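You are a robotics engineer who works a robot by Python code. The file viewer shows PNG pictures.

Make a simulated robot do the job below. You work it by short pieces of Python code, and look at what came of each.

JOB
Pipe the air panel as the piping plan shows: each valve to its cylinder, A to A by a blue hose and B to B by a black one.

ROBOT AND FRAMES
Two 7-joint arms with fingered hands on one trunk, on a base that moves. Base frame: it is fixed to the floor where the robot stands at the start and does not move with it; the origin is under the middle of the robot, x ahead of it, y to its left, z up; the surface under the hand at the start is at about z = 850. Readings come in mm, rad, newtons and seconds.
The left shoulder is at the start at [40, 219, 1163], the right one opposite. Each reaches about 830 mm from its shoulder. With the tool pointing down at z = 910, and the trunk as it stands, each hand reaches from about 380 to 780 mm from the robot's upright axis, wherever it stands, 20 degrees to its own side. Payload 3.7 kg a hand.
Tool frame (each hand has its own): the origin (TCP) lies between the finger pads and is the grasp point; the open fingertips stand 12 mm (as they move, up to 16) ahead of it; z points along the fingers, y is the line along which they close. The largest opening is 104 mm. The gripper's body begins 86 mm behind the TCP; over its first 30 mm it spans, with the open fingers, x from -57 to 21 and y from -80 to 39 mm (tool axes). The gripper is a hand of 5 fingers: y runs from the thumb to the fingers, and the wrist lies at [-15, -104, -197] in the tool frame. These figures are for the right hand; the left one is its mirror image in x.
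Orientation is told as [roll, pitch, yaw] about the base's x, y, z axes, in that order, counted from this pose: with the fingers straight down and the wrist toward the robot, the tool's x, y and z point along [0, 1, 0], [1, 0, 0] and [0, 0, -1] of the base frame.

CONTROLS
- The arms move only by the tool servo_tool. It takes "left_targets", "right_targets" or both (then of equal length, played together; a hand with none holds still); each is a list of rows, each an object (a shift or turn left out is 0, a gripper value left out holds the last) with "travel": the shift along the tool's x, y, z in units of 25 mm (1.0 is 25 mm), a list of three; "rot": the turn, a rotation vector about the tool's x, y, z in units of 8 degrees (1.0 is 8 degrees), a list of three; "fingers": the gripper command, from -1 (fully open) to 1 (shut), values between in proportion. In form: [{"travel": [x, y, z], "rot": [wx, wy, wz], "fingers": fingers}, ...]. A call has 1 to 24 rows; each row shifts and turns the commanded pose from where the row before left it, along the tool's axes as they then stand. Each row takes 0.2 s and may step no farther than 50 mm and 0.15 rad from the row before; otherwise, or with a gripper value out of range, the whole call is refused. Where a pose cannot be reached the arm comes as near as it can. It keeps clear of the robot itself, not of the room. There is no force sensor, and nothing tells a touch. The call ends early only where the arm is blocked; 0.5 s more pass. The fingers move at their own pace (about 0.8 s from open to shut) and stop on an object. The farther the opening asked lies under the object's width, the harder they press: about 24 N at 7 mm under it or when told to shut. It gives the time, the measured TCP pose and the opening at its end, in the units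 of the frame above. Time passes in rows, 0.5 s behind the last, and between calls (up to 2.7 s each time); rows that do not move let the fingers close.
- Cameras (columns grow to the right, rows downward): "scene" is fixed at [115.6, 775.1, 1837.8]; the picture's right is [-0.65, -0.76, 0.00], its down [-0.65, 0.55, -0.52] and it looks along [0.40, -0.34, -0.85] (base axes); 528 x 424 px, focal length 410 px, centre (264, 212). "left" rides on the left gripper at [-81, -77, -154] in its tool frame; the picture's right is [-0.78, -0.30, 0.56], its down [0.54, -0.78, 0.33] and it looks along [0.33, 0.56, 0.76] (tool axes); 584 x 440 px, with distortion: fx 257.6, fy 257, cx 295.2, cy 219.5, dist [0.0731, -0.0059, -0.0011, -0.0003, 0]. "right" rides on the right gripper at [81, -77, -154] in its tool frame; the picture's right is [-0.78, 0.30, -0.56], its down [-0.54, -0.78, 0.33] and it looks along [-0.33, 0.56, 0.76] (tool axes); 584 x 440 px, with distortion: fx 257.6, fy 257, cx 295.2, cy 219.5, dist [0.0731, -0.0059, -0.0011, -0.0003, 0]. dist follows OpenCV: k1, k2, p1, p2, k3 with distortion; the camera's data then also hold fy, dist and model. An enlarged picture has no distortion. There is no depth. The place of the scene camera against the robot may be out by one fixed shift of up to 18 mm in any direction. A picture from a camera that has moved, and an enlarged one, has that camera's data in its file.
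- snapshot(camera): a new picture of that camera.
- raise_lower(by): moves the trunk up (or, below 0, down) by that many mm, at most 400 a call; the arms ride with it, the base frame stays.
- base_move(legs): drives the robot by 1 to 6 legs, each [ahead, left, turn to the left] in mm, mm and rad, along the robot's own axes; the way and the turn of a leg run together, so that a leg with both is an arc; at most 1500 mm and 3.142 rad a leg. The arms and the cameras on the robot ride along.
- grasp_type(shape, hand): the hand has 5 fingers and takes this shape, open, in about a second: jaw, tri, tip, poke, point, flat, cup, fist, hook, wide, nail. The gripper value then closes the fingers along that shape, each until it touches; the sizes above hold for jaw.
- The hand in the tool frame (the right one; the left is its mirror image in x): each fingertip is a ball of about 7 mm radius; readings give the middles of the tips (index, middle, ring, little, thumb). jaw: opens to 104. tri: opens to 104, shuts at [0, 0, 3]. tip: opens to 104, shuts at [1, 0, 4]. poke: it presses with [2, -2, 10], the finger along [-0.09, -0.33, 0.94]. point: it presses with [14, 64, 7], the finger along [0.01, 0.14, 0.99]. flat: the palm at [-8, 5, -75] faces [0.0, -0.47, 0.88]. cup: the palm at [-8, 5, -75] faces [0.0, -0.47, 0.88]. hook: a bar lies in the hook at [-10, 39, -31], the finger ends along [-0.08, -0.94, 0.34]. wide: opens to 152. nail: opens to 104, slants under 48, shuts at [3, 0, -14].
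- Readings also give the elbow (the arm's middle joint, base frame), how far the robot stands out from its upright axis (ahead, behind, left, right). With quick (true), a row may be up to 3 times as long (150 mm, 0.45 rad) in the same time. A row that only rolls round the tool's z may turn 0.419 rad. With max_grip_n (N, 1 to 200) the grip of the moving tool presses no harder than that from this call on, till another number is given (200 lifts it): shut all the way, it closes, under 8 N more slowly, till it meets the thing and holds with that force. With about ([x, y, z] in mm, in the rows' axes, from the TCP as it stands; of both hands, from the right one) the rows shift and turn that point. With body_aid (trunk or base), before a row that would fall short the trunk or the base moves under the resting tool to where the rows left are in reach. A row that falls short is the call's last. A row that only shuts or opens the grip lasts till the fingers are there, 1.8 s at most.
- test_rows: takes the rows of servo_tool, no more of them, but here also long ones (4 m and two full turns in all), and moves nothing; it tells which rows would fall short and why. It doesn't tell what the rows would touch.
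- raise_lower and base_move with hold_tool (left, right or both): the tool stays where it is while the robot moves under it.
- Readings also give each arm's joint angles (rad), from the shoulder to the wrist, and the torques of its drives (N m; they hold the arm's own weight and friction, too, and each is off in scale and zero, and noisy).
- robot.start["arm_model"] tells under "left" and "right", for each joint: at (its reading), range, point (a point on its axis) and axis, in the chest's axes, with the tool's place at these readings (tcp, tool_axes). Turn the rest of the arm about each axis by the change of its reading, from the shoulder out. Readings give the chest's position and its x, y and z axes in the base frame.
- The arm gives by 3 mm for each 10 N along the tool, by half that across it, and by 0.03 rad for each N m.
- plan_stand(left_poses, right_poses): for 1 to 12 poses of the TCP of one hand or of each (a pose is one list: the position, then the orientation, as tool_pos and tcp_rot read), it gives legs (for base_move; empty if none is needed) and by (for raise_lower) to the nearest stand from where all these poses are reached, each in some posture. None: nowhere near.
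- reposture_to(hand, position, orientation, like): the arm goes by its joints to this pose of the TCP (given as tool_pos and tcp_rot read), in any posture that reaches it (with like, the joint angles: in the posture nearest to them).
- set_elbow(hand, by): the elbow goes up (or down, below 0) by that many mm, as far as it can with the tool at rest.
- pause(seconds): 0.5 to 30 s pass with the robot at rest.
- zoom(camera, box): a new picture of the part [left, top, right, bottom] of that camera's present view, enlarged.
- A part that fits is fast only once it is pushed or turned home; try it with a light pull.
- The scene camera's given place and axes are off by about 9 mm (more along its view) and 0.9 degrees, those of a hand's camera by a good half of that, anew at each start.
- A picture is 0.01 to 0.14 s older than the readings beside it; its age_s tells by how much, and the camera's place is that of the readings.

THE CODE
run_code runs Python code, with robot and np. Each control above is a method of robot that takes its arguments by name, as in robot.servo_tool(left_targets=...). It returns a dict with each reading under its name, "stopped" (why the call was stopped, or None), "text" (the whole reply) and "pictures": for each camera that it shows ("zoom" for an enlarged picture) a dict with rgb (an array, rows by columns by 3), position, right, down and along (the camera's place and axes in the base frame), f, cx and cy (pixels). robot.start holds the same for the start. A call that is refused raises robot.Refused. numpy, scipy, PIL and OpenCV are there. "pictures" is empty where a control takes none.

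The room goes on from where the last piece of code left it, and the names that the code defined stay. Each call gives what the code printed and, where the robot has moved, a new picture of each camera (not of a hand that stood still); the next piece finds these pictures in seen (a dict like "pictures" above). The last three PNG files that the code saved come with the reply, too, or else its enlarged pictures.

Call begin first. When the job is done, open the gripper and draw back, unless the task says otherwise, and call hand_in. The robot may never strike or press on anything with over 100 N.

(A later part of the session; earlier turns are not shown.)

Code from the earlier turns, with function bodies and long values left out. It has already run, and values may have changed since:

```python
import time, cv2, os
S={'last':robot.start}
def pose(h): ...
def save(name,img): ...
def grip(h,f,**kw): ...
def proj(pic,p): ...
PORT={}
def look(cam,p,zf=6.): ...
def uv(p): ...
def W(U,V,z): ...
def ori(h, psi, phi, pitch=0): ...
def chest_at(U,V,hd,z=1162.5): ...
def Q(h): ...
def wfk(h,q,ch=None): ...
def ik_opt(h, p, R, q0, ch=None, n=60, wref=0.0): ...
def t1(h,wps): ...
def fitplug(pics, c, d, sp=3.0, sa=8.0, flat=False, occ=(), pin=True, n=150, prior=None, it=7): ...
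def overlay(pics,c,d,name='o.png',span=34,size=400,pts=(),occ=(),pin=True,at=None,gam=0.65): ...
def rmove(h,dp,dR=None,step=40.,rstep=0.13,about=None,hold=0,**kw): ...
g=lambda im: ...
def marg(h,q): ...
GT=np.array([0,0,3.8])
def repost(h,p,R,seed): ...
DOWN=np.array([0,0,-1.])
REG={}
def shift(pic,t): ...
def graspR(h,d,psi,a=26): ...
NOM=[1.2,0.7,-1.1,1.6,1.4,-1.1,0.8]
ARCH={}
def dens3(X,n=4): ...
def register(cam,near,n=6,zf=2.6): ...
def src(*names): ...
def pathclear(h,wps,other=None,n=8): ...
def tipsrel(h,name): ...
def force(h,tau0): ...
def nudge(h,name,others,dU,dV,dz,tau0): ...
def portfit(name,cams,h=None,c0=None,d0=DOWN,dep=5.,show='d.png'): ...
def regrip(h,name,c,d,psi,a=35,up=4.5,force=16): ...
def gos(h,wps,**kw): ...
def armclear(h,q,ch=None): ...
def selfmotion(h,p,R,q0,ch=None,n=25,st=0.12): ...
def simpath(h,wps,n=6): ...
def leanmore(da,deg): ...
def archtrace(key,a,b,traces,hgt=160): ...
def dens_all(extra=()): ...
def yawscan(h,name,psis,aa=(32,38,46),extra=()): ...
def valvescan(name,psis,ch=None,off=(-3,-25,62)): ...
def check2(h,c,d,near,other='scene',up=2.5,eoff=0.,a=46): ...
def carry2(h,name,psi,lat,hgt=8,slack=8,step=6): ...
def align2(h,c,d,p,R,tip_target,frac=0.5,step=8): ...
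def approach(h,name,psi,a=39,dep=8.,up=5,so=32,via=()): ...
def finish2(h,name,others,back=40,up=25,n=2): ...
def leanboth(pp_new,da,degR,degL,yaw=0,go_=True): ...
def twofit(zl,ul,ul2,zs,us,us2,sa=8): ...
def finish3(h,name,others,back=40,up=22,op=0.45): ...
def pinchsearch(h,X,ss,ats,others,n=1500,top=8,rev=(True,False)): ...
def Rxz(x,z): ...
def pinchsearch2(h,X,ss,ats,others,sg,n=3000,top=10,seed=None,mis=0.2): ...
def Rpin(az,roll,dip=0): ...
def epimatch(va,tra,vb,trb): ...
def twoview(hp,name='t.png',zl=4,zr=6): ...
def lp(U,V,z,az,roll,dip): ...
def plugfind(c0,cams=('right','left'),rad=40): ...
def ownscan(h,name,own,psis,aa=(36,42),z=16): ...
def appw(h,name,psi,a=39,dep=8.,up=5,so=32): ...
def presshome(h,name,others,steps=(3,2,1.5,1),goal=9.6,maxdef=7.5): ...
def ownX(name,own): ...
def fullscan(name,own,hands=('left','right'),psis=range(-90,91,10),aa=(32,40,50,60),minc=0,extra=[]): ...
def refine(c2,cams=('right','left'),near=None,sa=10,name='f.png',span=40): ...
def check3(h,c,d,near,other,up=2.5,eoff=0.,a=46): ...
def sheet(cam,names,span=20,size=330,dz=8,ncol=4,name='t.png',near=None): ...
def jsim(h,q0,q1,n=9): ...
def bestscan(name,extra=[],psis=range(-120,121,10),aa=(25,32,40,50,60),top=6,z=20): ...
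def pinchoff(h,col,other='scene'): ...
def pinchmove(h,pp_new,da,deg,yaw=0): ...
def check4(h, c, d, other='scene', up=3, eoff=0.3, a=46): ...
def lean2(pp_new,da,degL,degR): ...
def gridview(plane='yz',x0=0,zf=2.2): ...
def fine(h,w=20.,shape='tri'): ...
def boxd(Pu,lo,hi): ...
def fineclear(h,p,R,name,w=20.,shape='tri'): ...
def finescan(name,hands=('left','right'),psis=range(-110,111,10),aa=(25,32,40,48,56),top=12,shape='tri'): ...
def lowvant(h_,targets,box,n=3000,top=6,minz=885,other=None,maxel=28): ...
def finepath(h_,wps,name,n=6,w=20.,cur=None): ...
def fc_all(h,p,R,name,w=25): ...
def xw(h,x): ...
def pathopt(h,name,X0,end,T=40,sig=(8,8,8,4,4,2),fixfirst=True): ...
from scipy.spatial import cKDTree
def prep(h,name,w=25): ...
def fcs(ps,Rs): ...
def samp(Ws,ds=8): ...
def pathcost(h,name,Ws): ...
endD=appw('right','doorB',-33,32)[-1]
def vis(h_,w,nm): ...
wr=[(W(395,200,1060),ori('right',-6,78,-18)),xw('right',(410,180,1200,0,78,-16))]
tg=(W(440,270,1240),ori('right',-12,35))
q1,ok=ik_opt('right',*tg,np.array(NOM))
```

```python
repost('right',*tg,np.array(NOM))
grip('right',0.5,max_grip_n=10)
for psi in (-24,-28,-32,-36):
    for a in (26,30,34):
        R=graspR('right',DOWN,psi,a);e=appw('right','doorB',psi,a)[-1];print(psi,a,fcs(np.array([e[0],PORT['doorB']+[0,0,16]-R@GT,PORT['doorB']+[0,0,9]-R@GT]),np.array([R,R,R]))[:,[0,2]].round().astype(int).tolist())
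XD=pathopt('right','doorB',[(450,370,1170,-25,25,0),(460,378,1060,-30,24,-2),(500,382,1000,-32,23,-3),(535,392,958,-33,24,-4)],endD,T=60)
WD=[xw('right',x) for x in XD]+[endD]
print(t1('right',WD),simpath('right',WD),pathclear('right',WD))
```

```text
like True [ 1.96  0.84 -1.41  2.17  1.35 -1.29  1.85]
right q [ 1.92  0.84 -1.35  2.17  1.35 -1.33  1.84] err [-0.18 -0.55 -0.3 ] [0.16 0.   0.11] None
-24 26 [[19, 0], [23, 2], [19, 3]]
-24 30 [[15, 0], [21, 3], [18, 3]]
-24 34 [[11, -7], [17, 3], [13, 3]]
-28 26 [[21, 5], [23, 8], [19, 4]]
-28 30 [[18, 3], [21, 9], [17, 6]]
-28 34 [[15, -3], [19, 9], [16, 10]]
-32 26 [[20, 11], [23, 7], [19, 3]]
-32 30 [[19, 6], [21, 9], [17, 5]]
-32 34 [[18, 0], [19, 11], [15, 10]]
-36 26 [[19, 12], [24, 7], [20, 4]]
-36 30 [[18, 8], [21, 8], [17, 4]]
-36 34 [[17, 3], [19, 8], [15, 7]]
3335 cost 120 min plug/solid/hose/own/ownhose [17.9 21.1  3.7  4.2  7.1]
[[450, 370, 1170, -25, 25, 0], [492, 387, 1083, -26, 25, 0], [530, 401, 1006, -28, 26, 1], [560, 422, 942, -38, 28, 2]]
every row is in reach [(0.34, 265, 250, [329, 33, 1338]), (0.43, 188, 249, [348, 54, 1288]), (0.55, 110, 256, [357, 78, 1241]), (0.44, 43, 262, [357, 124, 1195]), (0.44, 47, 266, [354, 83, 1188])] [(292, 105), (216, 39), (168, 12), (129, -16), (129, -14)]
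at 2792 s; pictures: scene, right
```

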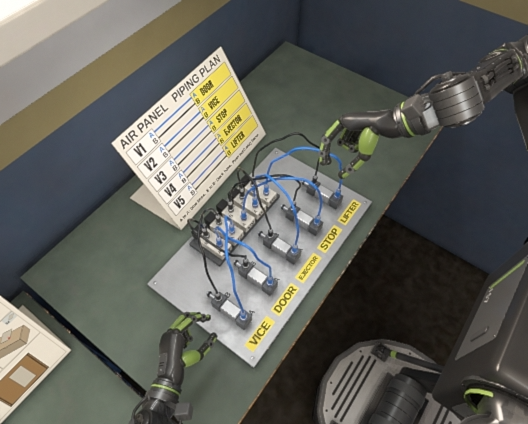

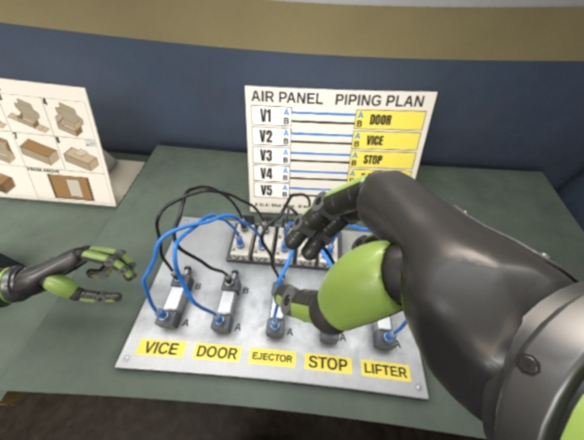

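```python
endD=appw('right','doorB',-33,26)[-1];print(uv(endD[0]),fcs(endD[0][None],endD[1][None]))
XD=pathopt('right','doorB',[(450,370,1170,-25,25,0),(470,380,1070,-28,24,-1),(515,390,1000,-30,23,-2),(542,396,950,-33,24,-2)],endD,T=50)
WD=[xw('right',x) for x in XD]+[endD]
print(t1('right',WD),simpath('right',WD),pathclear('right',WD));finepath('right',WD,'doorB',w=25)
```

```text
[544.61 397.86 928.82] [[19.34 21.92 12.36  7.04 16.29]]
2632 cost 28 min plug/solid/hose/own/ownhose [19.3 21.9 12.4  6.7 11.7]
[[450, 370, 1170, -25, 25, 0], [494, 384, 1053, -26, 24, -1], [507, 390, 1018, -29, 18, -4], [531, 392, 958, -29, 17, -5]]
every row is in reach [(0.34, 265, 250, [329, 33, 1338]), (0.44, 168, 247, [351, 57, 1274]), (0.49, 128, 241, [357, 95, 1263]), (0.48, 76, 244, [359, 110, 1227]), (0.49, 60, 257, [357, 98, 1197])] [(292, 105), (203, 28), (182, 19), (162, -3), (153, -5)]
   [450, 370, 1170] ((99, '', ''), (262.4, 'middle'), (99, '', ''))
   [494, 384, 1053] ((99, '', ''), (145.7, 'middle'), (32, 'thumb', '1A'))
   [507, 390, 1018] ((70.9, 'thumb', 'doorA'), (110.1, 'thumb'), (19, 'thumb', '1A'))
   [531, 392, 958] ((26.6, 'thumb', 'doorA'), (49.6, 'thumb'), (14, 'little', '4A'))
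   [545, 398, 929] ((19.3, 'thumb', 'doorA'), (21.9, 'middle'), (12, 'palmL', '4A'))
at 2792 s; pictures: scene
```

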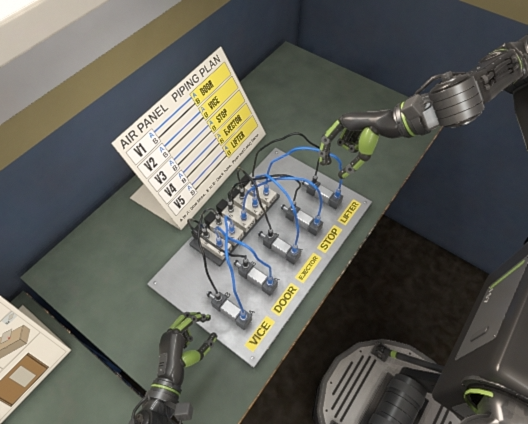

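```python
gos('right',WD[:2],step=25,rstep=0.08,quiet=True);gos('right',WD[2:],step=9,rstep=0.04);print(armclear('right',Q('right')))
c,d=portfit('doorB',['right','left'],'right',dep=9)
r=robot.snapshot(camera='left');save('r.png',r['pictures']['left']['rgb'])
```

```text
right at [438.9 512.3 930.3] err [-1.08  0.74 -1.48] [-0.14 -0.19 -0.09] w 25.0
([130, 62], [357, 95, 1198])
doorB depth 7.0 tilt [ 2.9 -3.6] [0.05, 0.36]
at 2800 s; pictures: scene, right, d.png, r.png
```

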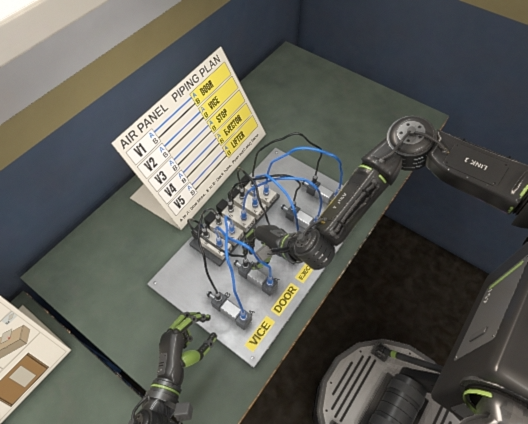

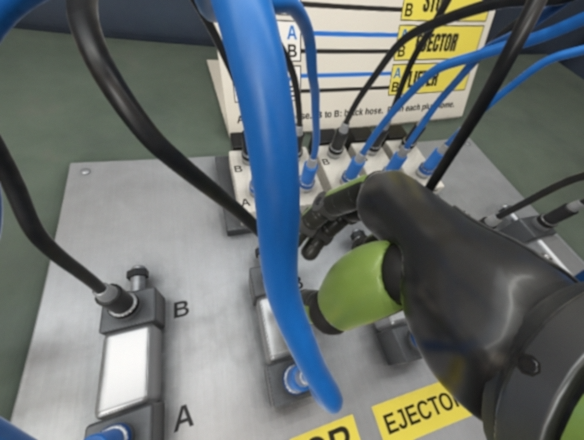

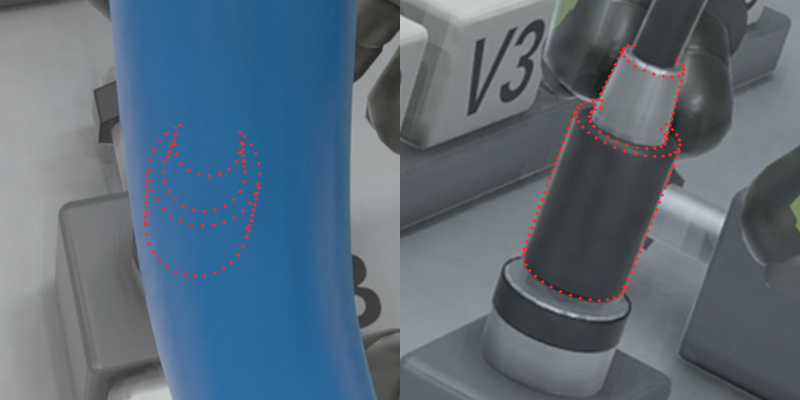

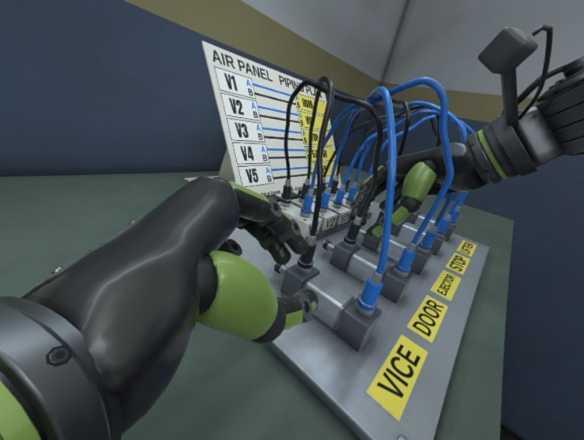

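```python
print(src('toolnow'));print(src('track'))
near=PORT['doorB'];t=register('left',near);print('t left',uv(t));z=shift(look('left',near+[0,0,14]-t,6),t)
def prior(c,d):
    q=c+d*(near[2]-3-c[2])/d[2];return 0.3*np.sum((q-near)[:2]**2)
c,d,s=fitplug([z],near-DOWN*(20.5-8.7),DOWN,sp=1.0,sa=4,n=200,prior=prior,it=8)
print('depth %.1f'%-(c+20.5*d-near)[2],np.degrees(uv(d)[:2]).round(1),uv(c-near),s)
overlay([z],c,d,size=400,span=26,name='d.png',pin=False)
t=register('right',near);print('t right',uv(t))
```

```text
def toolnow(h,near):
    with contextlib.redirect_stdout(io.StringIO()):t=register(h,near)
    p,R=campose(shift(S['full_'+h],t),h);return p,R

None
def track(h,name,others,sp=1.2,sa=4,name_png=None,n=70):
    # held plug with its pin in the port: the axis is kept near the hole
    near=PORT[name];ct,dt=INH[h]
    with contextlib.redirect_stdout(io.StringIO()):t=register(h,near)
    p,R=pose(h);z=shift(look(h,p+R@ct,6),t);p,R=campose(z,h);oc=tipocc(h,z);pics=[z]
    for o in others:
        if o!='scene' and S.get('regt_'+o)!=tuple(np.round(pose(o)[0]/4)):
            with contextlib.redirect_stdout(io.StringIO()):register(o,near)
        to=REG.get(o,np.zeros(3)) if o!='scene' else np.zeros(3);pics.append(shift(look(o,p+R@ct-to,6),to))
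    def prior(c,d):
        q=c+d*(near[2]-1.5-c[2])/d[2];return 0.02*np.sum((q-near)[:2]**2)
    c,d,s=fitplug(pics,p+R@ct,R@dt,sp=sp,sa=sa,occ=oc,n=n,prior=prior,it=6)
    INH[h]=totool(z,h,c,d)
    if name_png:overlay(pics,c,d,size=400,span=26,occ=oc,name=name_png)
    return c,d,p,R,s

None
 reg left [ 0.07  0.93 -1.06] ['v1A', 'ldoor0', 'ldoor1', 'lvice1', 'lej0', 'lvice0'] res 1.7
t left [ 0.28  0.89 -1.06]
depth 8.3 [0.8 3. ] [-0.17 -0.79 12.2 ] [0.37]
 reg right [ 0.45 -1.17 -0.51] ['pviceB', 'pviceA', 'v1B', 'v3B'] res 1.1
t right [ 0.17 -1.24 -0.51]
at 2800 s; pictures: d.png
```

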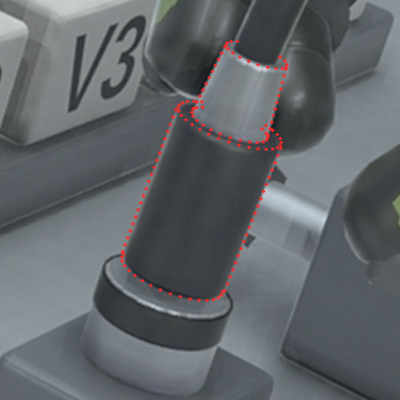

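```python
d=W(0.02,0,-1);d/=np.linalg.norm(d);c=near-d*12.0
regrip('right','doorB',c,d,-33,33,up=5,force=17)
nudge('right','doorB',['left'],0,0,2.5,S['tau0'])
sheet('left',['doorB','viceB','V1A','V1B'])
```

```text
off [ 0.7 -0.  -0.7]
off [0.1 0.2 0.3]
index [ 8.6  3.7 21.2] r 9.4
middle [  5.2 -13.1  12. ] r 14.1
ring [-36.4 -45.3  62.1] r 58.1
little [-44.5 -56.6  59. ] r 72.0
thumb [-9.6  5.2 18.4] r 10.9
(0, 0, 2.5) defl 2.1 depth 8.8 tilt [0.7 9.7] a 24 c [-4.8  2.1  6.7] [0.08, 0.28] 3.9 F [ 4.  4. -6.]
at 2806 s; pictures: scene, right, m.png, t.png
```

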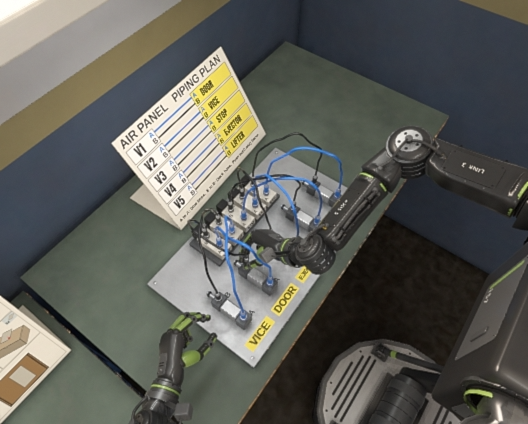

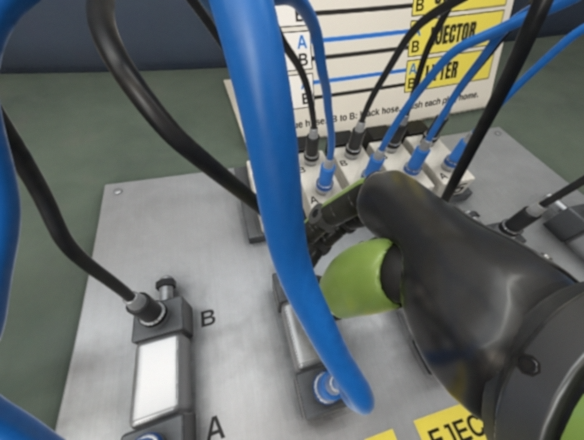

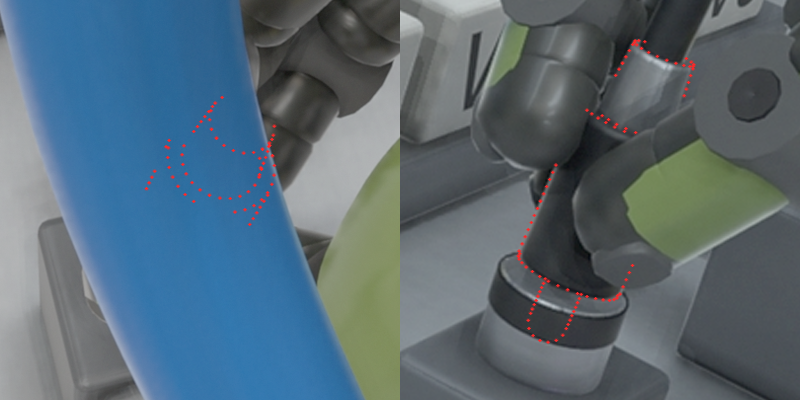

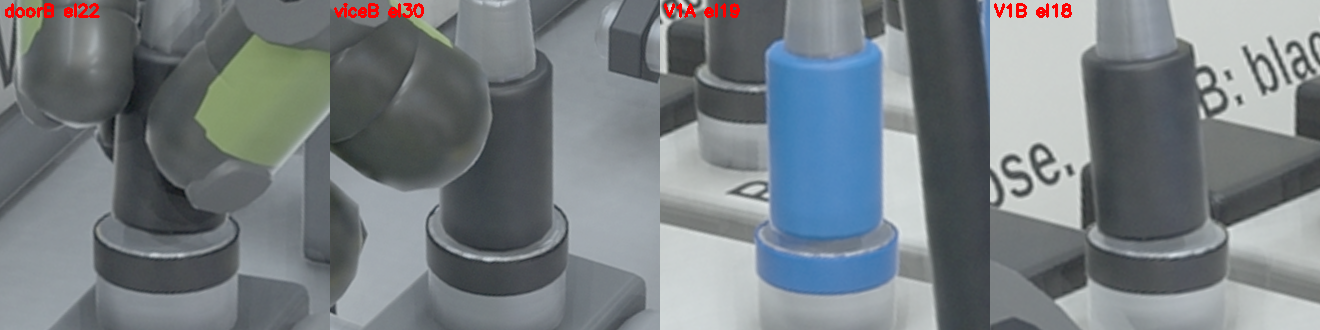

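```python
def nudge2(h,dU,dV,dz):
    zb=pose(h)[0][2];rmove(h,W(dU,dV,-dz),step=2);S['defl']+=dz-(zb-pose(h)[0][2]);print((dU,dV,dz),'defl %.1f'%S['defl'],S['last'][h+'_grip_width'],'F',force(h,S['tau0']))
def tile(cam,nm,t,span=20,size=330,dz=8,txt=''):
    P=PORT[nm]+[0,0,dz];z=shift(look(cam,P-t,6),t);s=z['f']/((P-z['position'])@z['along']);u=proj(z,P);up_=proj(z,P+[0,0,5])-u;ang=np.arctan2(up_[0],-up_[1]);k_=size/(2*span*s)
    M=np.array([[np.cos(ang),np.sin(ang)],[-np.sin(ang),np.cos(ang)]])*k_;A=np.c_[M,np.array([size/2,size/2])-M@u]
    im=cv2.warpAffine(g(z['rgb']),A,(size,size),flags=cv2.INTER_CUBIC);cv2.putText(im,txt,(4,16),0,0.55,(255,0,0),2);return im
tL=REG['left'];T=[tile('left','doorB',tL,txt='0')]
for st in ((-0.3,1.4,2.2),(-0.3,1.4,1.8),(-0.3,1.4,1.3)):
    nudge2('right',*st);T.append(tile('left','doorB',tL,txt='%.1f'%S['defl']))
save('t.png',np.hstack(T))
```

```text
(-0.3, 1.4, 2.2) defl 3.0 3.6 F [-1.  1. -4.]
(-0.3, 1.4, 1.8) defl 4.4 4.0 F [ 3.  5. -9.]
(-0.3, 1.4, 1.3) defl 5.2 4.2 F [-0.  4. -9.]
at 2808 s; pictures: scene, t.png
```

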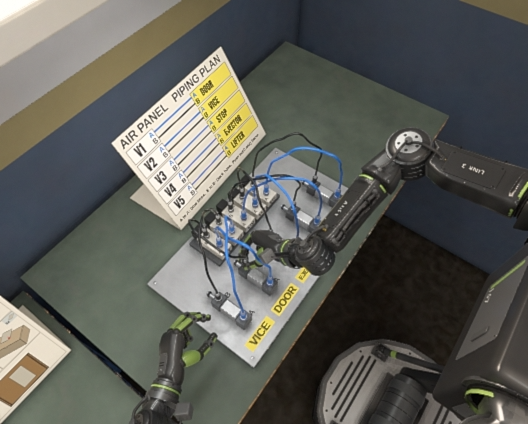

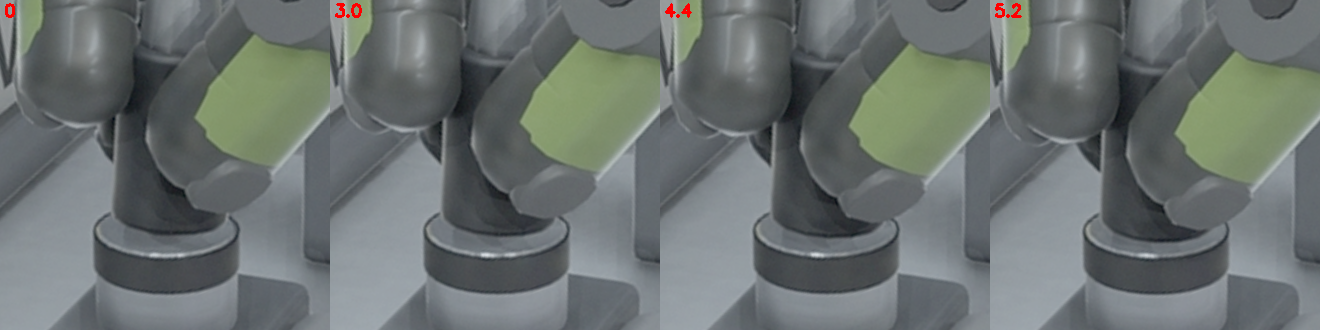

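```python
T=[T[-1]]
for st in ((0,1.0,1.3),(0,0.7,1.2),(0,0.4,1.2)):
    nudge2('right',*st);T.append(tile('left','doorB',tL,txt='%.1f'%S['defl']))
save('t.png',np.hstack(T));tipsrel('right','doorB')
```

```text
(0, 1.0, 1.3) defl 5.5 4.5 F [  4.   7. -13.]
(0, 0.7, 1.2) defl 6.6 4.6 F [  4.   8. -16.]
(0, 0.4, 1.2) defl 7.8 5.0 F [  4.   9. -17.]
index [ 9.9  5.1 18.8] r 11.2
middle [  5.5 -10.3   9.2] r 11.7
ring [-35.5 -43.8  57.2] r 56.4
little [-44.4 -54.   55.5] r 69.9
thumb [-7.4  7.1 14.5] r 10.3
at 2809 s; pictures: scene, t.png
```

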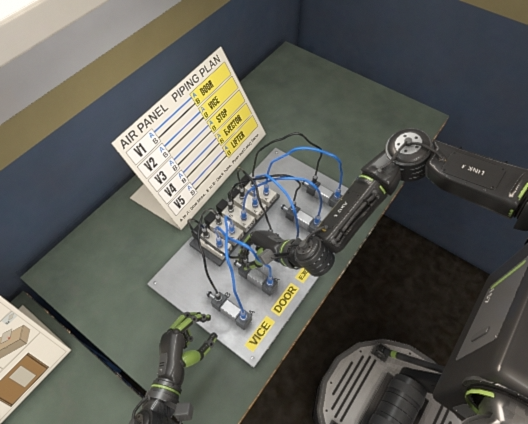

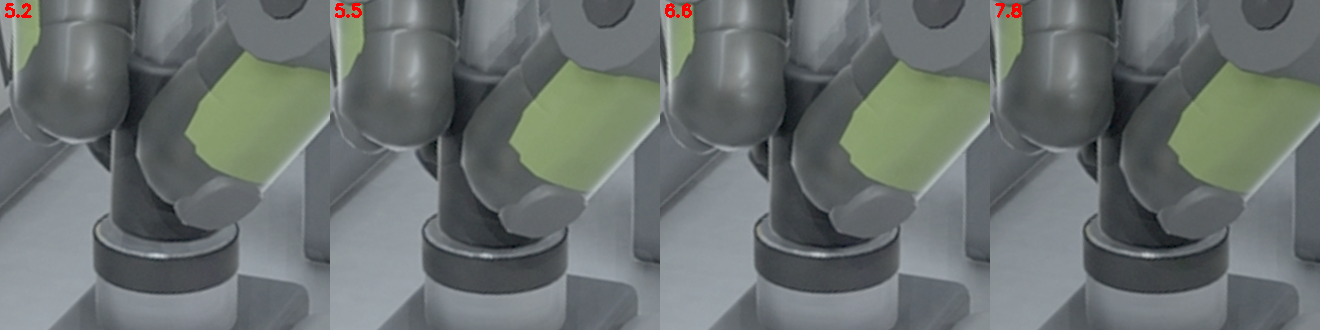

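```python
nudge2('right',-0.5,-3.2,-4.5)
rmove('right',[0,0,max(0,S['defl']-3)],step=4);grip('right',0.5,max_grip_n=10)
back=[endD,WD[3],WD[2]]
print(pathcost('right','doorB',[pose('right')]+back))
gos('right',back,step=8,rstep=0.04)
sheet('left',['doorB','doorA','V1A','V1B'])
```

```text
(-0.5, -3.2, -4.5) defl 3.8 4.6 F [-2.  2. -7.]
(np.float64(71.22572007466174), array([17.12, 10.22,  8.14,  4.02, 11.71]))
right at [ 402.7  495.3 1017.5] err [0.42 0.92 0.33] [ 0.22 -0.05  0.1 ] w 26.2
at 2816 s; pictures: scene, right, t.png
```

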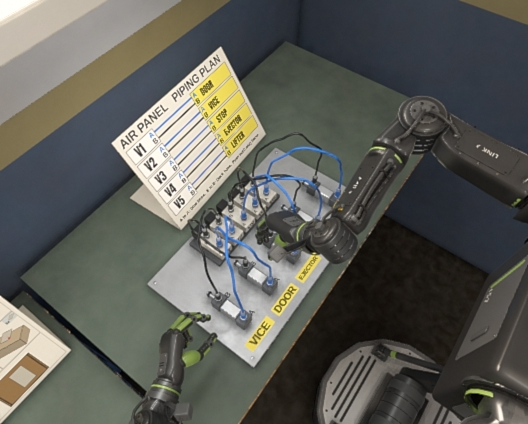

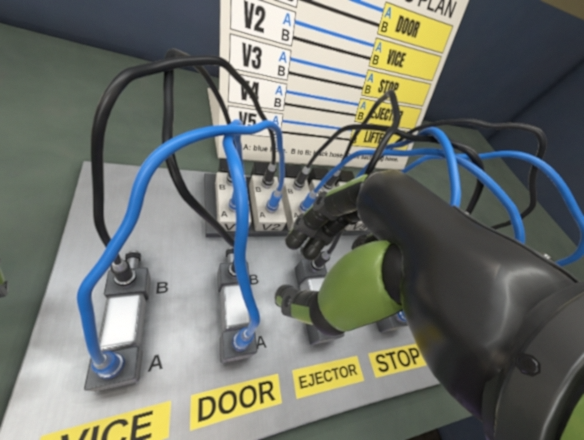

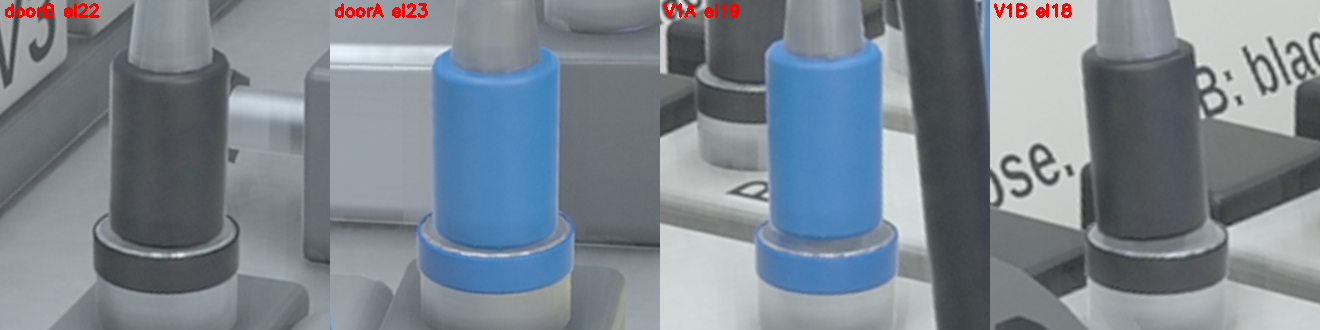

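```python
gos('right',[WD[1],WD[0]],step=25,rstep=0.08,quiet=True)
def scan2(h,name,psis=range(-110,111,10),aa=(20,26,32,38,44,50,56)):
    prep(h,name,w=20);print(name,h,'cells: plug/hose')
    for a in aa:
        Rs=np.array([graspR(h,DOWN,p_,a) for p_ in psis]);v=np.minimum(fcs(PORT[name]+[0,0,17]-Rs@GT,Rs),fcs(PORT[name]+[0,0,11]-Rs@GT,Rs))
        print('a%d'%a,' '.join('%d:%d/%d'%(p_,x[0],x[2]) for p_,x in zip(psis,v) if x[0]>1 and x[1]>0.5))
for nm in ('V1A','V1B','V2B'):
    for h in ('left','right'):scan2(h,nm)
```

```text
120 584
V1A left cells: plug/hose
a20 -90:3/-16 -80:3/-19 -70:3/-22 -60:3/-18 -50:3/-13 20:2/-32 30:5/-16 40:9/-8 50:13/-5 60:15/-7 70:15/-4 80:10/-6 90:6/-22 100:2/-36 110:1/-34
a26 10:1/-37 20:3/-30 30:6/-28 40:10/-16 50:13/-10 60:16/-6 70:16/-3 80:11/-2 90:7/-15 100:2/-31
a32 10:2/-31 20:4/-33 30:8/-31 40:11/-28 50:13/-22 60:16/-18 70:16/-14 80:12/-11 90:7/-21 100:3/-38
a38 10:3/-22 20:5/-40 30:9/-17 40:12/-27 50:14/-18 60:16/-17 70:16/-21 80:12/-18 90:8/-25 100:2/-46
a44 0:1/-23 10:3/-28 20:6/-39 30:10/-21 40:12/-17 50:14/-25 60:17/-16 70:10/-12 80:5/-15 90:6/-28
a50 0:2/-14 10:4/-32 20:7/-33 30:11/-25 40:13/-4 50:15/-15 60:18/-23 70:7/-16 90:3/-28
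a56 0:2/-6 10:5/-26 20:8/-27 30:11/-29 40:10/0 50:11/-3 60:12/-13 70:5/-20 90:3/-27
120 584
V1A right cells: plug/hose
a20 -110:8/-28 -100:6/-34 -90:5/-18 -50:1/-9 -40:3/-8 -30:3/-9 -20:2/-11 50:3/-41 60:3/-30 70:1/-14 80:2/-12 90:3/-19 100:4/-22 110:9/-16
a26 -110:9/-36 -100:7/-23 -90:5/-28 110:6/-16
a32 -110:6/-31 -100:8/-17 -90:5/-37 -80:1/-29 110:5/-17
a38 -100:6/-21 -90:6/-42 -80:1/-21 110:4/-8
a44 -100:3/-25 -90:5/-34 -80:2/-15 110:4/1
a50 -80:2/-10 110:4/6
a56 -80:2/-14 110:4/10
120 584
V1B left cells: plug/hose
a20 -90:5/-2 -80:6/3 -70:8/8 -60:10/0 -50:14/-5 -40:17/0 -30:14/1 -20:10/-2 -10:6/-20 0:1/-36 40:3/-33 50:8/-31 60:14/-23 70:9/-18 80:4/-29 90:3/-42 100:2/-44 110:1/-42
a26 -90:5/0 -80:7/6 -70:9/11 -60:12/13 -50:15/3 -40:17/-2 -30:14/0 -20:10/0 -10:7/-13 0:2/-32 50:5/-23 60:11/-21 70:6/-23
a32 -100:1/-2 -90:5/3 -80:8/8 -70:10/12 -60:13/16 -50:17/17 -40:17/6 -30:14/-2 -20:11/-3 -10:7/-3 0:3/-23 50:2/-17 60:8/-17 70:5/-17
a38 -100:1/0 -90:6/5 -80:8/10 -70:11/14 60:5/-7 70:4/-13
a44 -100:2/2 -90:7/7 -80:9/11 60:3/-1 70:4/-11
a50 -100:2/3 -90:7/9 -80:9/13 60:1/-8 70:4/-5
a56 70:4/0
120 584
V1B right cells: plug/hose
a20 -110:3/-7 -100:3/-11 -90:3/-24 -50:1/-32 -40:3/-23 0:1/-28 10:6/-41 20:10/-44 30:14/-42 40:12/-29 50:7/-13 60:3/-10 70:1/-5 80:2/0 90:6/6 100:10/12 110:15/17
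a26 10:3/-31 20:8/-33 30:14/-39 40:8/-26 50:3/-8 80:2/3 90:7/8 100:11/14 110:16/19
a32 20:5/-42 30:11/-39 40:5/-21 80:3/4 90:7/10 100:12/15 110:16/21
a38 80:3/6 90:8/11 100:13/17 110:17/22
a44 80:3/7 90:8/12 100:14/18 110:18/23
a50 80:3/8 90:9/13 100:14/19 110:18/24
a56 
120 584
V2B left cells: plug/hose
a20 -90:5/4 -80:2/3 -70:1/-3 -60:3/-4 -50:7/-9 -40:12/-22 -30:14/-32 -20:10/-38 -10:6/-36 0:1/-27 40:3/-22 50:1/-21 90:3/-31 100:2/-36 110:1/-34
a26 -90:5/5 -80:2/4 -60:1/-8 -50:3/-8 -40:8/-15 -30:14/-28 -20:9/-30 -10:3/-35
a32 -100:1/3 -90:5/7 -80:3/5 -40:5/-16 -30:11/-19 -20:5/-24
a38 -100:1/3 -90:6/8 -80:3/6
a44 -100:1/5 -90:7/9 -80:3/7
a50 -100:2/5 -90:7/10 -80:3/8
a56 
120 584
V2B right cells: plug/hose
a20 -110:1/-37 -100:2/-38 -90:3/-37 -50:1/-14 -40:3/-13 0:1/-31 10:6/-31 20:10/-33 30:14/-32 40:12/-23 50:7/-17 60:3/-16 70:1/-10 80:2/-4 90:5/3
a26 10:3/-42 20:8/-27 30:14/-26 40:8/-17 50:3/-14 80:2/4 90:5/5
a32 20:5/-22 30:11/-34 40:5/-20 80:3/5 90:6/6 100:1/3
a38 80:3/6 90:6/8 100:1/3
a44 80:3/7 90:7/9 100:1/4
a50 80:3/8 90:7/10 100:2/5
a56
at 2818 s; pictures: scene, right
```

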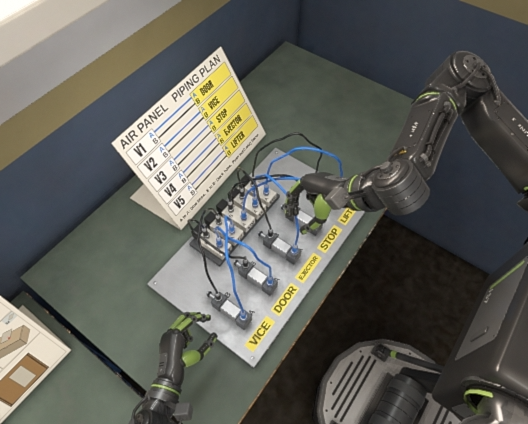

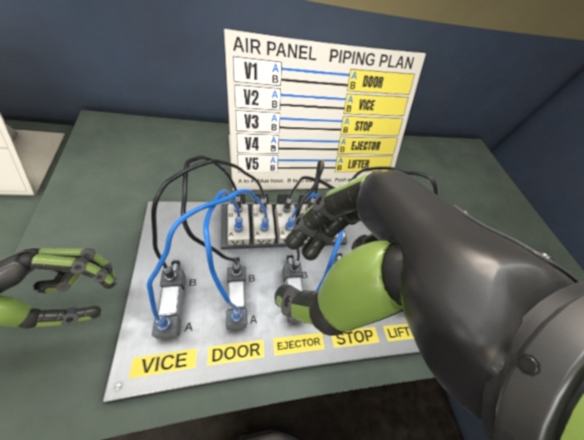

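```python
for k in ('1A','2A','1B','2B'):print(k,np.array([uv(p) for p in ARCH[k][::max(1,len(ARCH[k])//10)]]).round().astype(int).tolist())
prep('left','V1A',w=22)
for psi in (60,66,72,78):
    for a in (20,24,28,32):
        R=graspR('left',DOWN,psi,a);e=appw('left','V1A',psi,a)[-1];P=[e[0],PORT['V1A']+[0,0,16]-R@GT,PORT['V1A']+[0,0,12]-R@GT]
        print(psi,a,fcs(np.array(P),np.array([R,R,R]))[:,[0,2]].round().astype(int).tolist(),fineclear('left',P[1],R,'V1A')[2],fineclear('left',P[0],R,'V1A')[2])
```

```text
1A [[641, 408, 944], [640, 410, 969], [639, 413, 995], [631, 418, 1019], [619, 424, 1042], [603, 431, 1060], [581, 440, 1070], [559, 447, 1081], [537, 448, 1094], [513, 445, 1095], [498, 445, 1076], [488, 443, 1054], [476, 435, 1033], [471, 428, 1010], [474, 423, 985], [477, 417, 961], [479, 413, 936]]
2A [[641, 358, 944], [628, 373, 962], [622, 385, 984], [621, 390, 1009], [618, 393, 1034], [610, 402, 1056], [595, 418, 1068], [578, 435, 1075], [563, 455, 1078], [546, 474, 1080], [528, 490, 1072], [513, 500, 1055], [504, 508, 1032], [496, 515, 1009], [487, 518, 985], [479, 520, 961], [479, 518, 936]]
1B [[686, 408, 944], [689, 414, 968], [692, 421, 992], [691, 430, 1015], [683, 442, 1036], [670, 449, 1055], [650, 452, 1071], [628, 457, 1084], [603, 459, 1092], [578, 458, 1097], [557, 455, 1083], [546, 456, 1058], [542, 451, 1033], [543, 437, 1010], [542, 425, 986], [548, 417, 962], [554, 413, 936]]
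2B [[686, 358, 944], [682, 365, 969], [681, 373, 994], [676, 386, 1014], [668, 401, 1034], [661, 415, 1054], [651, 430, 1071], [632, 444, 1084], [612, 459, 1089], [596, 478, 1087], [588, 498, 1076], [579, 509, 1056], [573, 515, 1033], [565, 519, 1010], [558, 520, 985], [553, 520, 961], [554, 518, 936]]
120 584
60 20 [[32, -7], [16, -4], [16, -7]] (-6, 'palmI', '1A') (-6, 'palmL', '1B')
60 24 [[32, -14], [16, -1], [16, -2]] (0, 'palmL', '1B') (-13, 'palmL', '1B')
60 28 [[32, -21], [16, -10], [16, -10]] (-9, 'palmL', '1B') (-21, 'palmL', '1B')
60 32 [[33, -17], [16, -17], [16, -19]] (-17, 'palmL', '1B') (-16, 'palmL', '1B')
66 20 [[30, -5], [17, -4], [17, -6]] (-5, 'palmI', '1A') (-4, 'palmL', '1B')
66 24 [[30, -12], [17, -1], [17, -3]] (-1, 'cam', '4B') (-12, 'palmL', '1B')
66 28 [[30, -19], [18, -7], [18, -8]] (-7, 'palmL', '1B') (-19, 'palmL', '1B')
66 32 [[27, -18], [18, -15], [18, -17]] (-14, 'palmL', '1B') (-17, 'palmL', '1B')
72 20 [[28, -4], [15, -5], [14, -4]] (-5, 'palmI', '1A') (-4, 'palmL', '1B')
72 24 [[28, -12], [15, -2], [15, -4]] (-1, 'cam', '4B') (-12, 'palmL', '1B')
72 28 [[25, -18], [15, -6], [15, -6]] (-5, 'palmL', '1B') (-18, 'palmL', '1B')
72 32 [[21, -17], [16, -12], [16, -14]] (-12, 'palmL', '1B') (-17, 'palmL', '1B')
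78 20 [[25, -4], [12, -6], [12, -6]] (-6, 'thumb', '2A') (-4, 'palmL', '1B')
78 24 [[25, -12], [13, -1], [12, -1]] (-1, 'thumb', '2A') (-11, 'palmL', '1B')
78 28 [[22, -18], [13, -4], [13, -5]] (-4, 'palmL', '1B') (-17, 'palmL', '1B')
78 32 [[17, -17], [14, -11], [13, -11]] (-10, 'palmL', '1B') (-17, 'palmL', '1B')
at 2818 s; pictures: none, as the robot has not moved
```

```python
prep('left','V1A',w=25)
R=graspR('left',DOWN,68,22);e_=R@np.array([-np.cos(np.radians(22)),0,np.sin(np.radians(22))]);print(uv(e_))
endA=(PORT['V1A']+[0,0,21]-e_*12-R@GT,R);print(uv(endA[0]),fcs(endA[0][None],R[None]))
best=None
for X0 in ([(470,370,1170,45,20,0),(510,375,1040,50,20,0),(560,378,985,58,20,0),(600,390,955,64,20,0),(620,402,942,68,21,0)],
           [(420,350,1000,45,25,0),(490,355,985,50,22,0),(560,365,965,58,20,0),(600,385,948,64,20,0),(620,400,940,68,21,0)]):
    X=pathopt('left','V1A',X0,endA,T=80);c_=pathcost('left','V1A',[xw('left',x) for x in X]+[endA])[0]
    if best is None or c_<best[0]:best=(c_,X)
XA=best[1];WA=[xw('left',x) for x in XA]+[endA]
finepath('left',WA[1:],'V1A',w=25,cur=WA[0])
```

```text
120 584
[ 0.93 -0.37 -0.  ]
[628.98 412.7  935.52] [[25.4  19.31 -4.89  5.85  2.97]]
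2628 cost 2242 min plug/solid/hose/own/ownhose [19.8 19.3 -4.9 -0.3 -5.6]
[[470, 370, 1170, 45, 20, 0], [512, 364, 1033, 56, 19, -2], [515, 362, 1021, 67, 18, -5], [605, 379, 956, 67, 17, -5], [625, 400, 948, 69, 21, -2]]
3171 cost 2266 min plug/solid/hose/own/ownhose [21.7 19.3 -4.9 -2.3 -4.1]
[[420, 350, 1000, 45, 25, 0], [488, 359, 993, 62, 19, -2], [547, 369, 996, 67, 18, -3], [596, 377, 967, 67, 18, -3], [618, 394, 949, 68, 19, -2]]
   [512, 364, 1033] ((94.2, 'middle', 'doorB'), (125.8, 'middle'), (20, 'little', '1A'))
   [515, 362, 1021] ((82.8, 'thumb', 'ejA'), (114.5, 'thumb'), (21, 'little', '1A'))
   [605, 379, 956] ((31.3, 'thumb', 'V2A'), (43.5, 'middle'), (1, 'index', '2A'))
   [625, 400, 948] ((19.8, 'thumb', 'V2A'), (32.9, 'middle'), (-2, 'palmI', '1A'))
   [629, 413, 936] ((20.5, 'thumb', 'V2A'), (19.3, 'middle'), (-4, 'palmL', '1B'))
at 2818 s; pictures: none, as the robot has not moved
```

```python
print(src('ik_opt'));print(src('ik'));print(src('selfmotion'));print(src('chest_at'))
print(S['last']['chest position'],Q('left').round(2))
```

```text
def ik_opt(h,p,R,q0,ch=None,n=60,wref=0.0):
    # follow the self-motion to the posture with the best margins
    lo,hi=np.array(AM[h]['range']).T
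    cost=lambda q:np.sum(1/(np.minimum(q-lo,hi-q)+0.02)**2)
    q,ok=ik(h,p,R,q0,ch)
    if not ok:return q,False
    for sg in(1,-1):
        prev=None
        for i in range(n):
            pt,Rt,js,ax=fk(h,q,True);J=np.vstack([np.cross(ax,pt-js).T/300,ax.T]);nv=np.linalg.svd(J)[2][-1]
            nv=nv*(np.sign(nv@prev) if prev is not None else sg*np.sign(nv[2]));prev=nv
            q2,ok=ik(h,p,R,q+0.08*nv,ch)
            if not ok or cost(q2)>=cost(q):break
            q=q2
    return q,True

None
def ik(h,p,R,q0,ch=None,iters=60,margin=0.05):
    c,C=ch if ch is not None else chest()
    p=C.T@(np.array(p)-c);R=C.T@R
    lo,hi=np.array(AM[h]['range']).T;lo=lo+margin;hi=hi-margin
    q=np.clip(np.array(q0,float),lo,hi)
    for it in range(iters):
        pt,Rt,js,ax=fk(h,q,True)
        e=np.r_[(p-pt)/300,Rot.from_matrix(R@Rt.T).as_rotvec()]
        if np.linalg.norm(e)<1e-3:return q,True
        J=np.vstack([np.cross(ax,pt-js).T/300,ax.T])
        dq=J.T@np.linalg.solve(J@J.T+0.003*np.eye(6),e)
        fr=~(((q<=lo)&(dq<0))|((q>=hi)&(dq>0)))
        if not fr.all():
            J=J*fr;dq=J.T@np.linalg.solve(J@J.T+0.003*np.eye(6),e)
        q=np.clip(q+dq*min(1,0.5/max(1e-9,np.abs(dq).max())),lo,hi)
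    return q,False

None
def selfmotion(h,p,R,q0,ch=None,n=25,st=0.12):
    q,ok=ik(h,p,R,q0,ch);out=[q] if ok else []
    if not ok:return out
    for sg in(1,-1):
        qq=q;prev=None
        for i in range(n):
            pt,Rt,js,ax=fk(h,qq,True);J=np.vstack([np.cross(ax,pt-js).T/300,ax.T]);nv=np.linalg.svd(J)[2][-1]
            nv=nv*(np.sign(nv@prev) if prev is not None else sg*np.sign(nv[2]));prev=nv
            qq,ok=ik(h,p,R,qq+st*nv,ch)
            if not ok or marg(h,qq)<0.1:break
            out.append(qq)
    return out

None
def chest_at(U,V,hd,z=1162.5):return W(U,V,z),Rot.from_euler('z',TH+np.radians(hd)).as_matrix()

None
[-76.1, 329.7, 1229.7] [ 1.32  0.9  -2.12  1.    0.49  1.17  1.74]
at 2818 s; pictures: none, as the robot has not moved
```

```python
Yall=cKDTree(np.vstack([dens3(x) for x in ARCH.values()]))
def armc(h,q,ch):
    p,R,js=wfk(h,q,ch);o=[]
    for a_,b_,r in((js[1],js[3],70),(js[3],js[5],58)):
        P=a_+(b_-a_)*np.linspace(0,1,10)[:,None];o.append(Yall.query(P)[0].min()-r)
    return min(o),js
def bestq(h,w,ch,seeds=(NOM,[1.5,0.1,-1.7,1.6,0.6,-1.5,2.2],[1.0,0.5,-0.5,0.8,2.0,-1.3,-0.5])):
    out=[]
    for sd in seeds:
        for q in selfmotion(h,*w,np.array(sd,float),ch,n=22,st=0.12):
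            if q[5]>0:continue
            c_,js=armc(h,q,ch);m=marg(h,q);out.append((min(c_,45)/45+min(m,0.4)/0.4*0.8,c_,m,q,js))
        if out:break
    return max(out,key=lambda t:t[0]) if out else None
R=graspR('left',DOWN,68,23);wA=(PORT['V1A']+[0,0,13]-R@GT,R)
rows=[]
for U in(-10,30):
  for V in(150,230,300,337,400):
    for hd in(-15,0,15,30):
      for z in (1229,):
        b=bestq('left',wA,chest_at(U,V,hd,z))
        if b:rows.append((b[0],U,V,hd,z,int(b[1]),round(b[2],2),b[3].round(1).tolist(),uv(b[4][3]).round().tolist()))
rows.sort(key=lambda t:-t[0])
for r_ in rows[:14]:print(r_)
print([r_ for r_ in rows if r_[1:4]==(-10,337,0)])
```

```text
(np.float64(1.1157351735367178), -10, 300, 0, 1229, 14, np.float64(0.42), [1.6, 0.1, -2.1, 1.2, 1.1, -1.3, 2.6], [345.0, 543.0, 1236.0])
(np.float64(1.1157336836126355), -10, 337, 0, 1229, 14, np.float64(0.42), [1.6, 0.0, -2.1, 1.1, 1.1, -1.3, 2.6], [346.0, 547.0, 1231.0])
(np.float64(1.115724468182938), 30, 150, 0, 1229, 14, np.float64(0.41), [1.7, 0.6, -2.2, 1.5, 0.9, -1.2, 2.6], [340.0, 531.0, 1247.0])
(np.float64(1.1157115650186746), -10, 150, -15, 1229, 14, np.float64(0.42), [1.7, 0.9, -2.1, 1.6, 0.8, -1.2, 2.6], [341.0, 536.0, 1241.0])
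(np.float64(1.115686713937), -10, 230, 0, 1229, 14, np.float64(0.41), [1.6, 0.3, -2.2, 1.3, 1.0, -1.2, 2.6], [335.0, 530.0, 1241.0])
(np.float64(1.1156041391184504), 30, 230, 15, 1229, 14, np.float64(0.4), [1.6, 0.0, -2.2, 1.2, 1.1, -1.2, 2.5], [321.0, 517.0, 1240.0])
(np.float64(1.1155154048954743), -10, 150, 0, 1229, 14, np.float64(0.48), [1.6, 0.5, -2.1, 1.3, 0.9, -1.2, 2.4], [312.0, 511.0, 1232.0])
(np.float64(1.1154530379634262), 30, 150, 15, 1229, 14, np.float64(0.46), [1.6, 0.2, -2.1, 1.2, 1.0, -1.1, 2.4], [302.0, 497.0, 1233.0])
(np.float64(1.1152337811826625), -10, 150, 15, 1229, 14, np.float64(0.44), [1.6, 0.1, -2.1, 1.0, 1.1, -1.0, 2.3], [275.0, 462.0, 1222.0])
(np.float64(1.1144887647369224), -10, 230, -15, 1229, 14, np.float64(0.42), [0.5, 0.0, 0.1, 1.6, -0.6, -1.6, 1.3], [260.0, 392.0, 969.0])
(np.float64(1.0823217703938572), 30, 150, -15, 1229, 12, np.float64(0.4), [1.6, 1.0, -2.1, 1.8, 0.7, -1.4, 2.6], [361.0, 560.0, 1229.0])
(np.float64(1.0757960898830357), -10, 230, 15, 1229, 14, np.float64(0.38), [1.3, -0.0, -1.6, 0.9, 0.6, -1.3, 2.1], [274.0, 503.0, 1151.0])
(np.float64(1.0491787116422002), 30, 230, 0, 1229, 14, np.float64(0.37), [0.6, -0.0, -0.3, 1.5, -0.5, -1.6, 1.5], [264.0, 431.0, 980.0])
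(np.float64(1.0313897586969727), 30, 230, -15, 1229, 14, np.float64(0.36), [0.4, 0.0, 0.1, 1.8, -0.6, -1.6, 1.3], [270.0, 393.0, 951.0])
[(np.float64(1.1157336836126355), -10, 337, 0, 1229, 14, np.float64(0.42), [1.6, 0.0, -2.1, 1.1, 1.1, -1.3, 2.6], [346.0, 547.0, 1231.0])]
at 2818 s; pictures: none, as the robot has not moved
```

```python
wr=[(W(440,300,1240),ori('right',-12,35)),(W(450,60,1260),ori('right',0,45))]
print(t1('right',wr),simpath('right',wr),pathclear('right',wr));gos('right',wr,step=35,quiet=True)
for x in [(500,610,1200,-15,60,-20),(480,620,1200,-5,70,-15),(520,600,1200,-25,58,-25)]:
    wl=[xw('left',(515,605,1010,-25,58,-25)),xw('left',x)]
    print(x,t1('left',wl)[:60],simpath('left',wl),pathclear('left',wl))
```

```text
every row is in reach [(0.36, 258, 266, [280, -79, 1305]), (0.35, 308, 386, [112, -192, 1243])] [(293, 105), (391, 163)]
(500, 610, 1200, -15, 60, -20) every row is in reach [(0.41, 232, 636, [222, 812, 1209]), (0.28, 258, 595, [134, 852, 1282])] [(570, 62), (523, 73)]
(480, 620, 1200, -5, 70, -15) every row is in reach [(0.41, 232, 636, [222, 812, 1209]), (0.29, 259, 589, [94, 865, 1256])] [(570, 62), (532, 73)]
(520, 600, 1200, -25, 58, -25) every row is in reach [(0.41, 232, 636, [222, 812, 1209]), (0.36, 256, 602, [184, 831, 1288])] [(570, 62), (516, 73)]
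at 2821 s; pictures: scene, right
```

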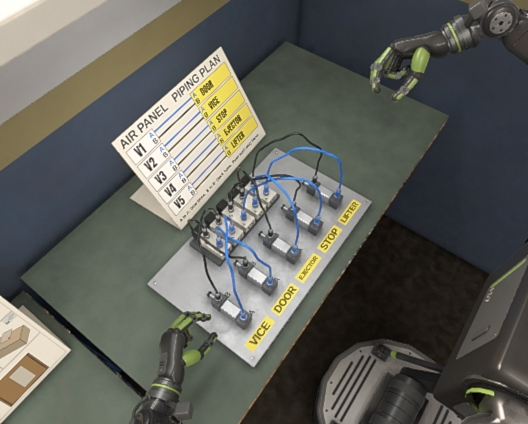

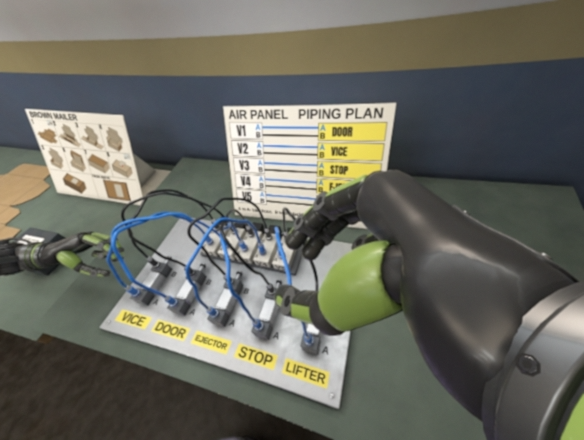

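```python
gos('left',[xw('left',(515,605,1010,-25,58,-25)),xw('left',(510,605,1230,-20,58,-22))],step=30,quiet=True);print(Q('left').round(2))
tg=(W(490,470,1250),ori('left',15,25))
q1,ok=ik_opt('left',*tg,np.array(NOM));print(ok,q1.round(2),marg('left',q1));jsim('left',Q('left'),q1)
```

```text
[ 2.11  1.21 -2.15  1.44  0.02  0.94  2.55]
True [ 2.05  0.88 -1.52  1.95  1.45 -1.34  1.54] 0.5672048021268539
[509, 603, 1233] maxU 577 minV 587 minz 1213 maxz 1380 hoses 178 ([425, 332], [154, 843, 1290]) hands 516
[553, 575, 1290] maxU 608 minV 559 minz 1244 maxz 1406 hoses 208 ([424, 315], [165, 837, 1297]) hands 495
[586, 556, 1335] maxU 632 minV 540 minz 1266 maxz 1432 hoses 239 ([423, 301], [175, 831, 1303]) hands 490
[609, 543, 1362] maxU 646 minV 527 minz 1286 maxz 1457 hoses 255 ([421, 293], [185, 824, 1309]) hands 489
[620, 530, 1367] maxU 651 minV 514 minz 1306 maxz 1477 hoses 256 ([418, 291], [195, 817, 1315]) hands 478
[617, 513, 1352] maxU 642 minV 497 minz 1323 maxz 1489 hoses 243 ([415, 291], [205, 809, 1321]) hands 456
[595, 494, 1322] maxU 620 minV 478 minz 1304 maxz 1492 hoses 209 ([411, 294], [214, 801, 1326]) hands 427
[551, 477, 1285] maxU 581 minV 445 minz 1269 maxz 1483 hoses 172 ([406, 301], [223, 792, 1331]) hands 398
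[490, 470, 1250] maxU 535 minV 409 minz 1234 maxz 1480 hoses 140 ([402, 313], [231, 784, 1336]) hands 376
at 2824 s; pictures: scene, left
```

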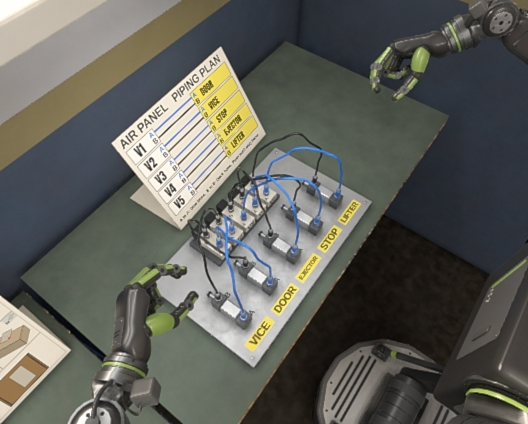

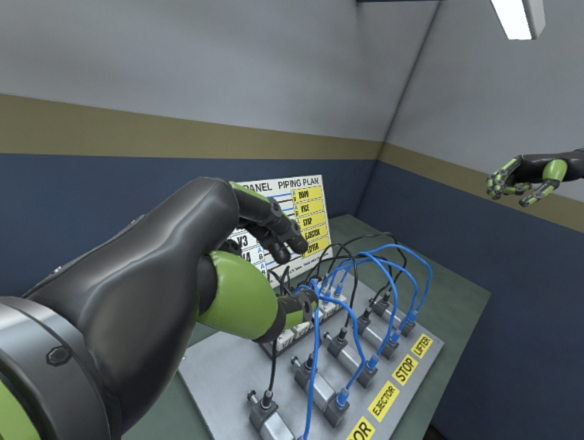

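```python
repost('left',*tg,np.array(NOM))
X0=[(505,375,1180,35,20,0),(515,366,1060,50,19,-2),(530,364,1005,62,18,-4),(565,370,985,67,18,-3),(600,378,962,67,17,-4),(622,398,948,68,20,-2)]
XA=pathopt('left','V1A',X0,endA,T=60,sig=(5,5,5,2,2,1.5));WA=[xw('left',x) for x in XA]+[endA]
print(t1('left',WA));print(simpath('left',WA));finepath('left',WA,'V1A',w=25)
```

```text
like True [ 2.05  0.88 -1.52  1.95  1.45 -1.34  1.54]
left q [ 2.02  0.87 -1.45  1.95  1.43 -1.39  1.54] err [-0.4   0.19 -0.6 ] [-0.25  0.06 -0.16] None
1360 cost 2206 min plug/solid/hose/own/ownhose [22.5 19.3 -4.9 -0.6 -2.9]
[[505, 375, 1180, 35, 20, 0], [533, 376, 1093, 47, 19, -1], [558, 373, 1013, 65, 17, -3], [565, 375, 992, 67, 17, -3], [601, 377, 959, 67, 17, -3], [623, 402, 946, 68, 20, -2]]
every row is in reach
[(0.4, 246, 320, [310, 668, 1347]), (0.37, 168, 313, [335, 634, 1309]), (0.29, 89, 312, [354, 573, 1261]), (0.29, 65, 327, [356, 563, 1247]), (0.31, 19, 342, [356, 546, 1224]), (0.42, 15, 372, [356, 566, 1216]), (0.45, 16, 403, [355, 579, 1210])]
   [505, 375, 1180] ((99, '', ''), (271.0, 'middle'), (99, '', ''))
   [533, 376, 1093] ((99, '', ''), (185.0, 'middle'), (24, 'little', '1A'))
   [558, 373, 1013] ((66.6, 'middle', 'doorB'), (105.0, 'middle'), (5, 'little', '1A'))
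   [565, 375, 992] ((47.2, 'middle', 'doorB'), (84.8, 'middle'), (7, 'little', '1A'))
   [601, 377, 959] ((32.4, 'index', 'V2A'), (47.0, 'middle'), (1, 'index', '2A'))
   [623, 402, 946] ((22.5, 'thumb', 'V2A'), (30.5, 'middle'), (-1, 'little', '1B'))
   [629, 413, 936] ((22.5, 'thumb', 'V2A'), (19.3, 'middle'), (-4, 'palmL', '1B'))
at 2828 s; pictures: scene, left
```

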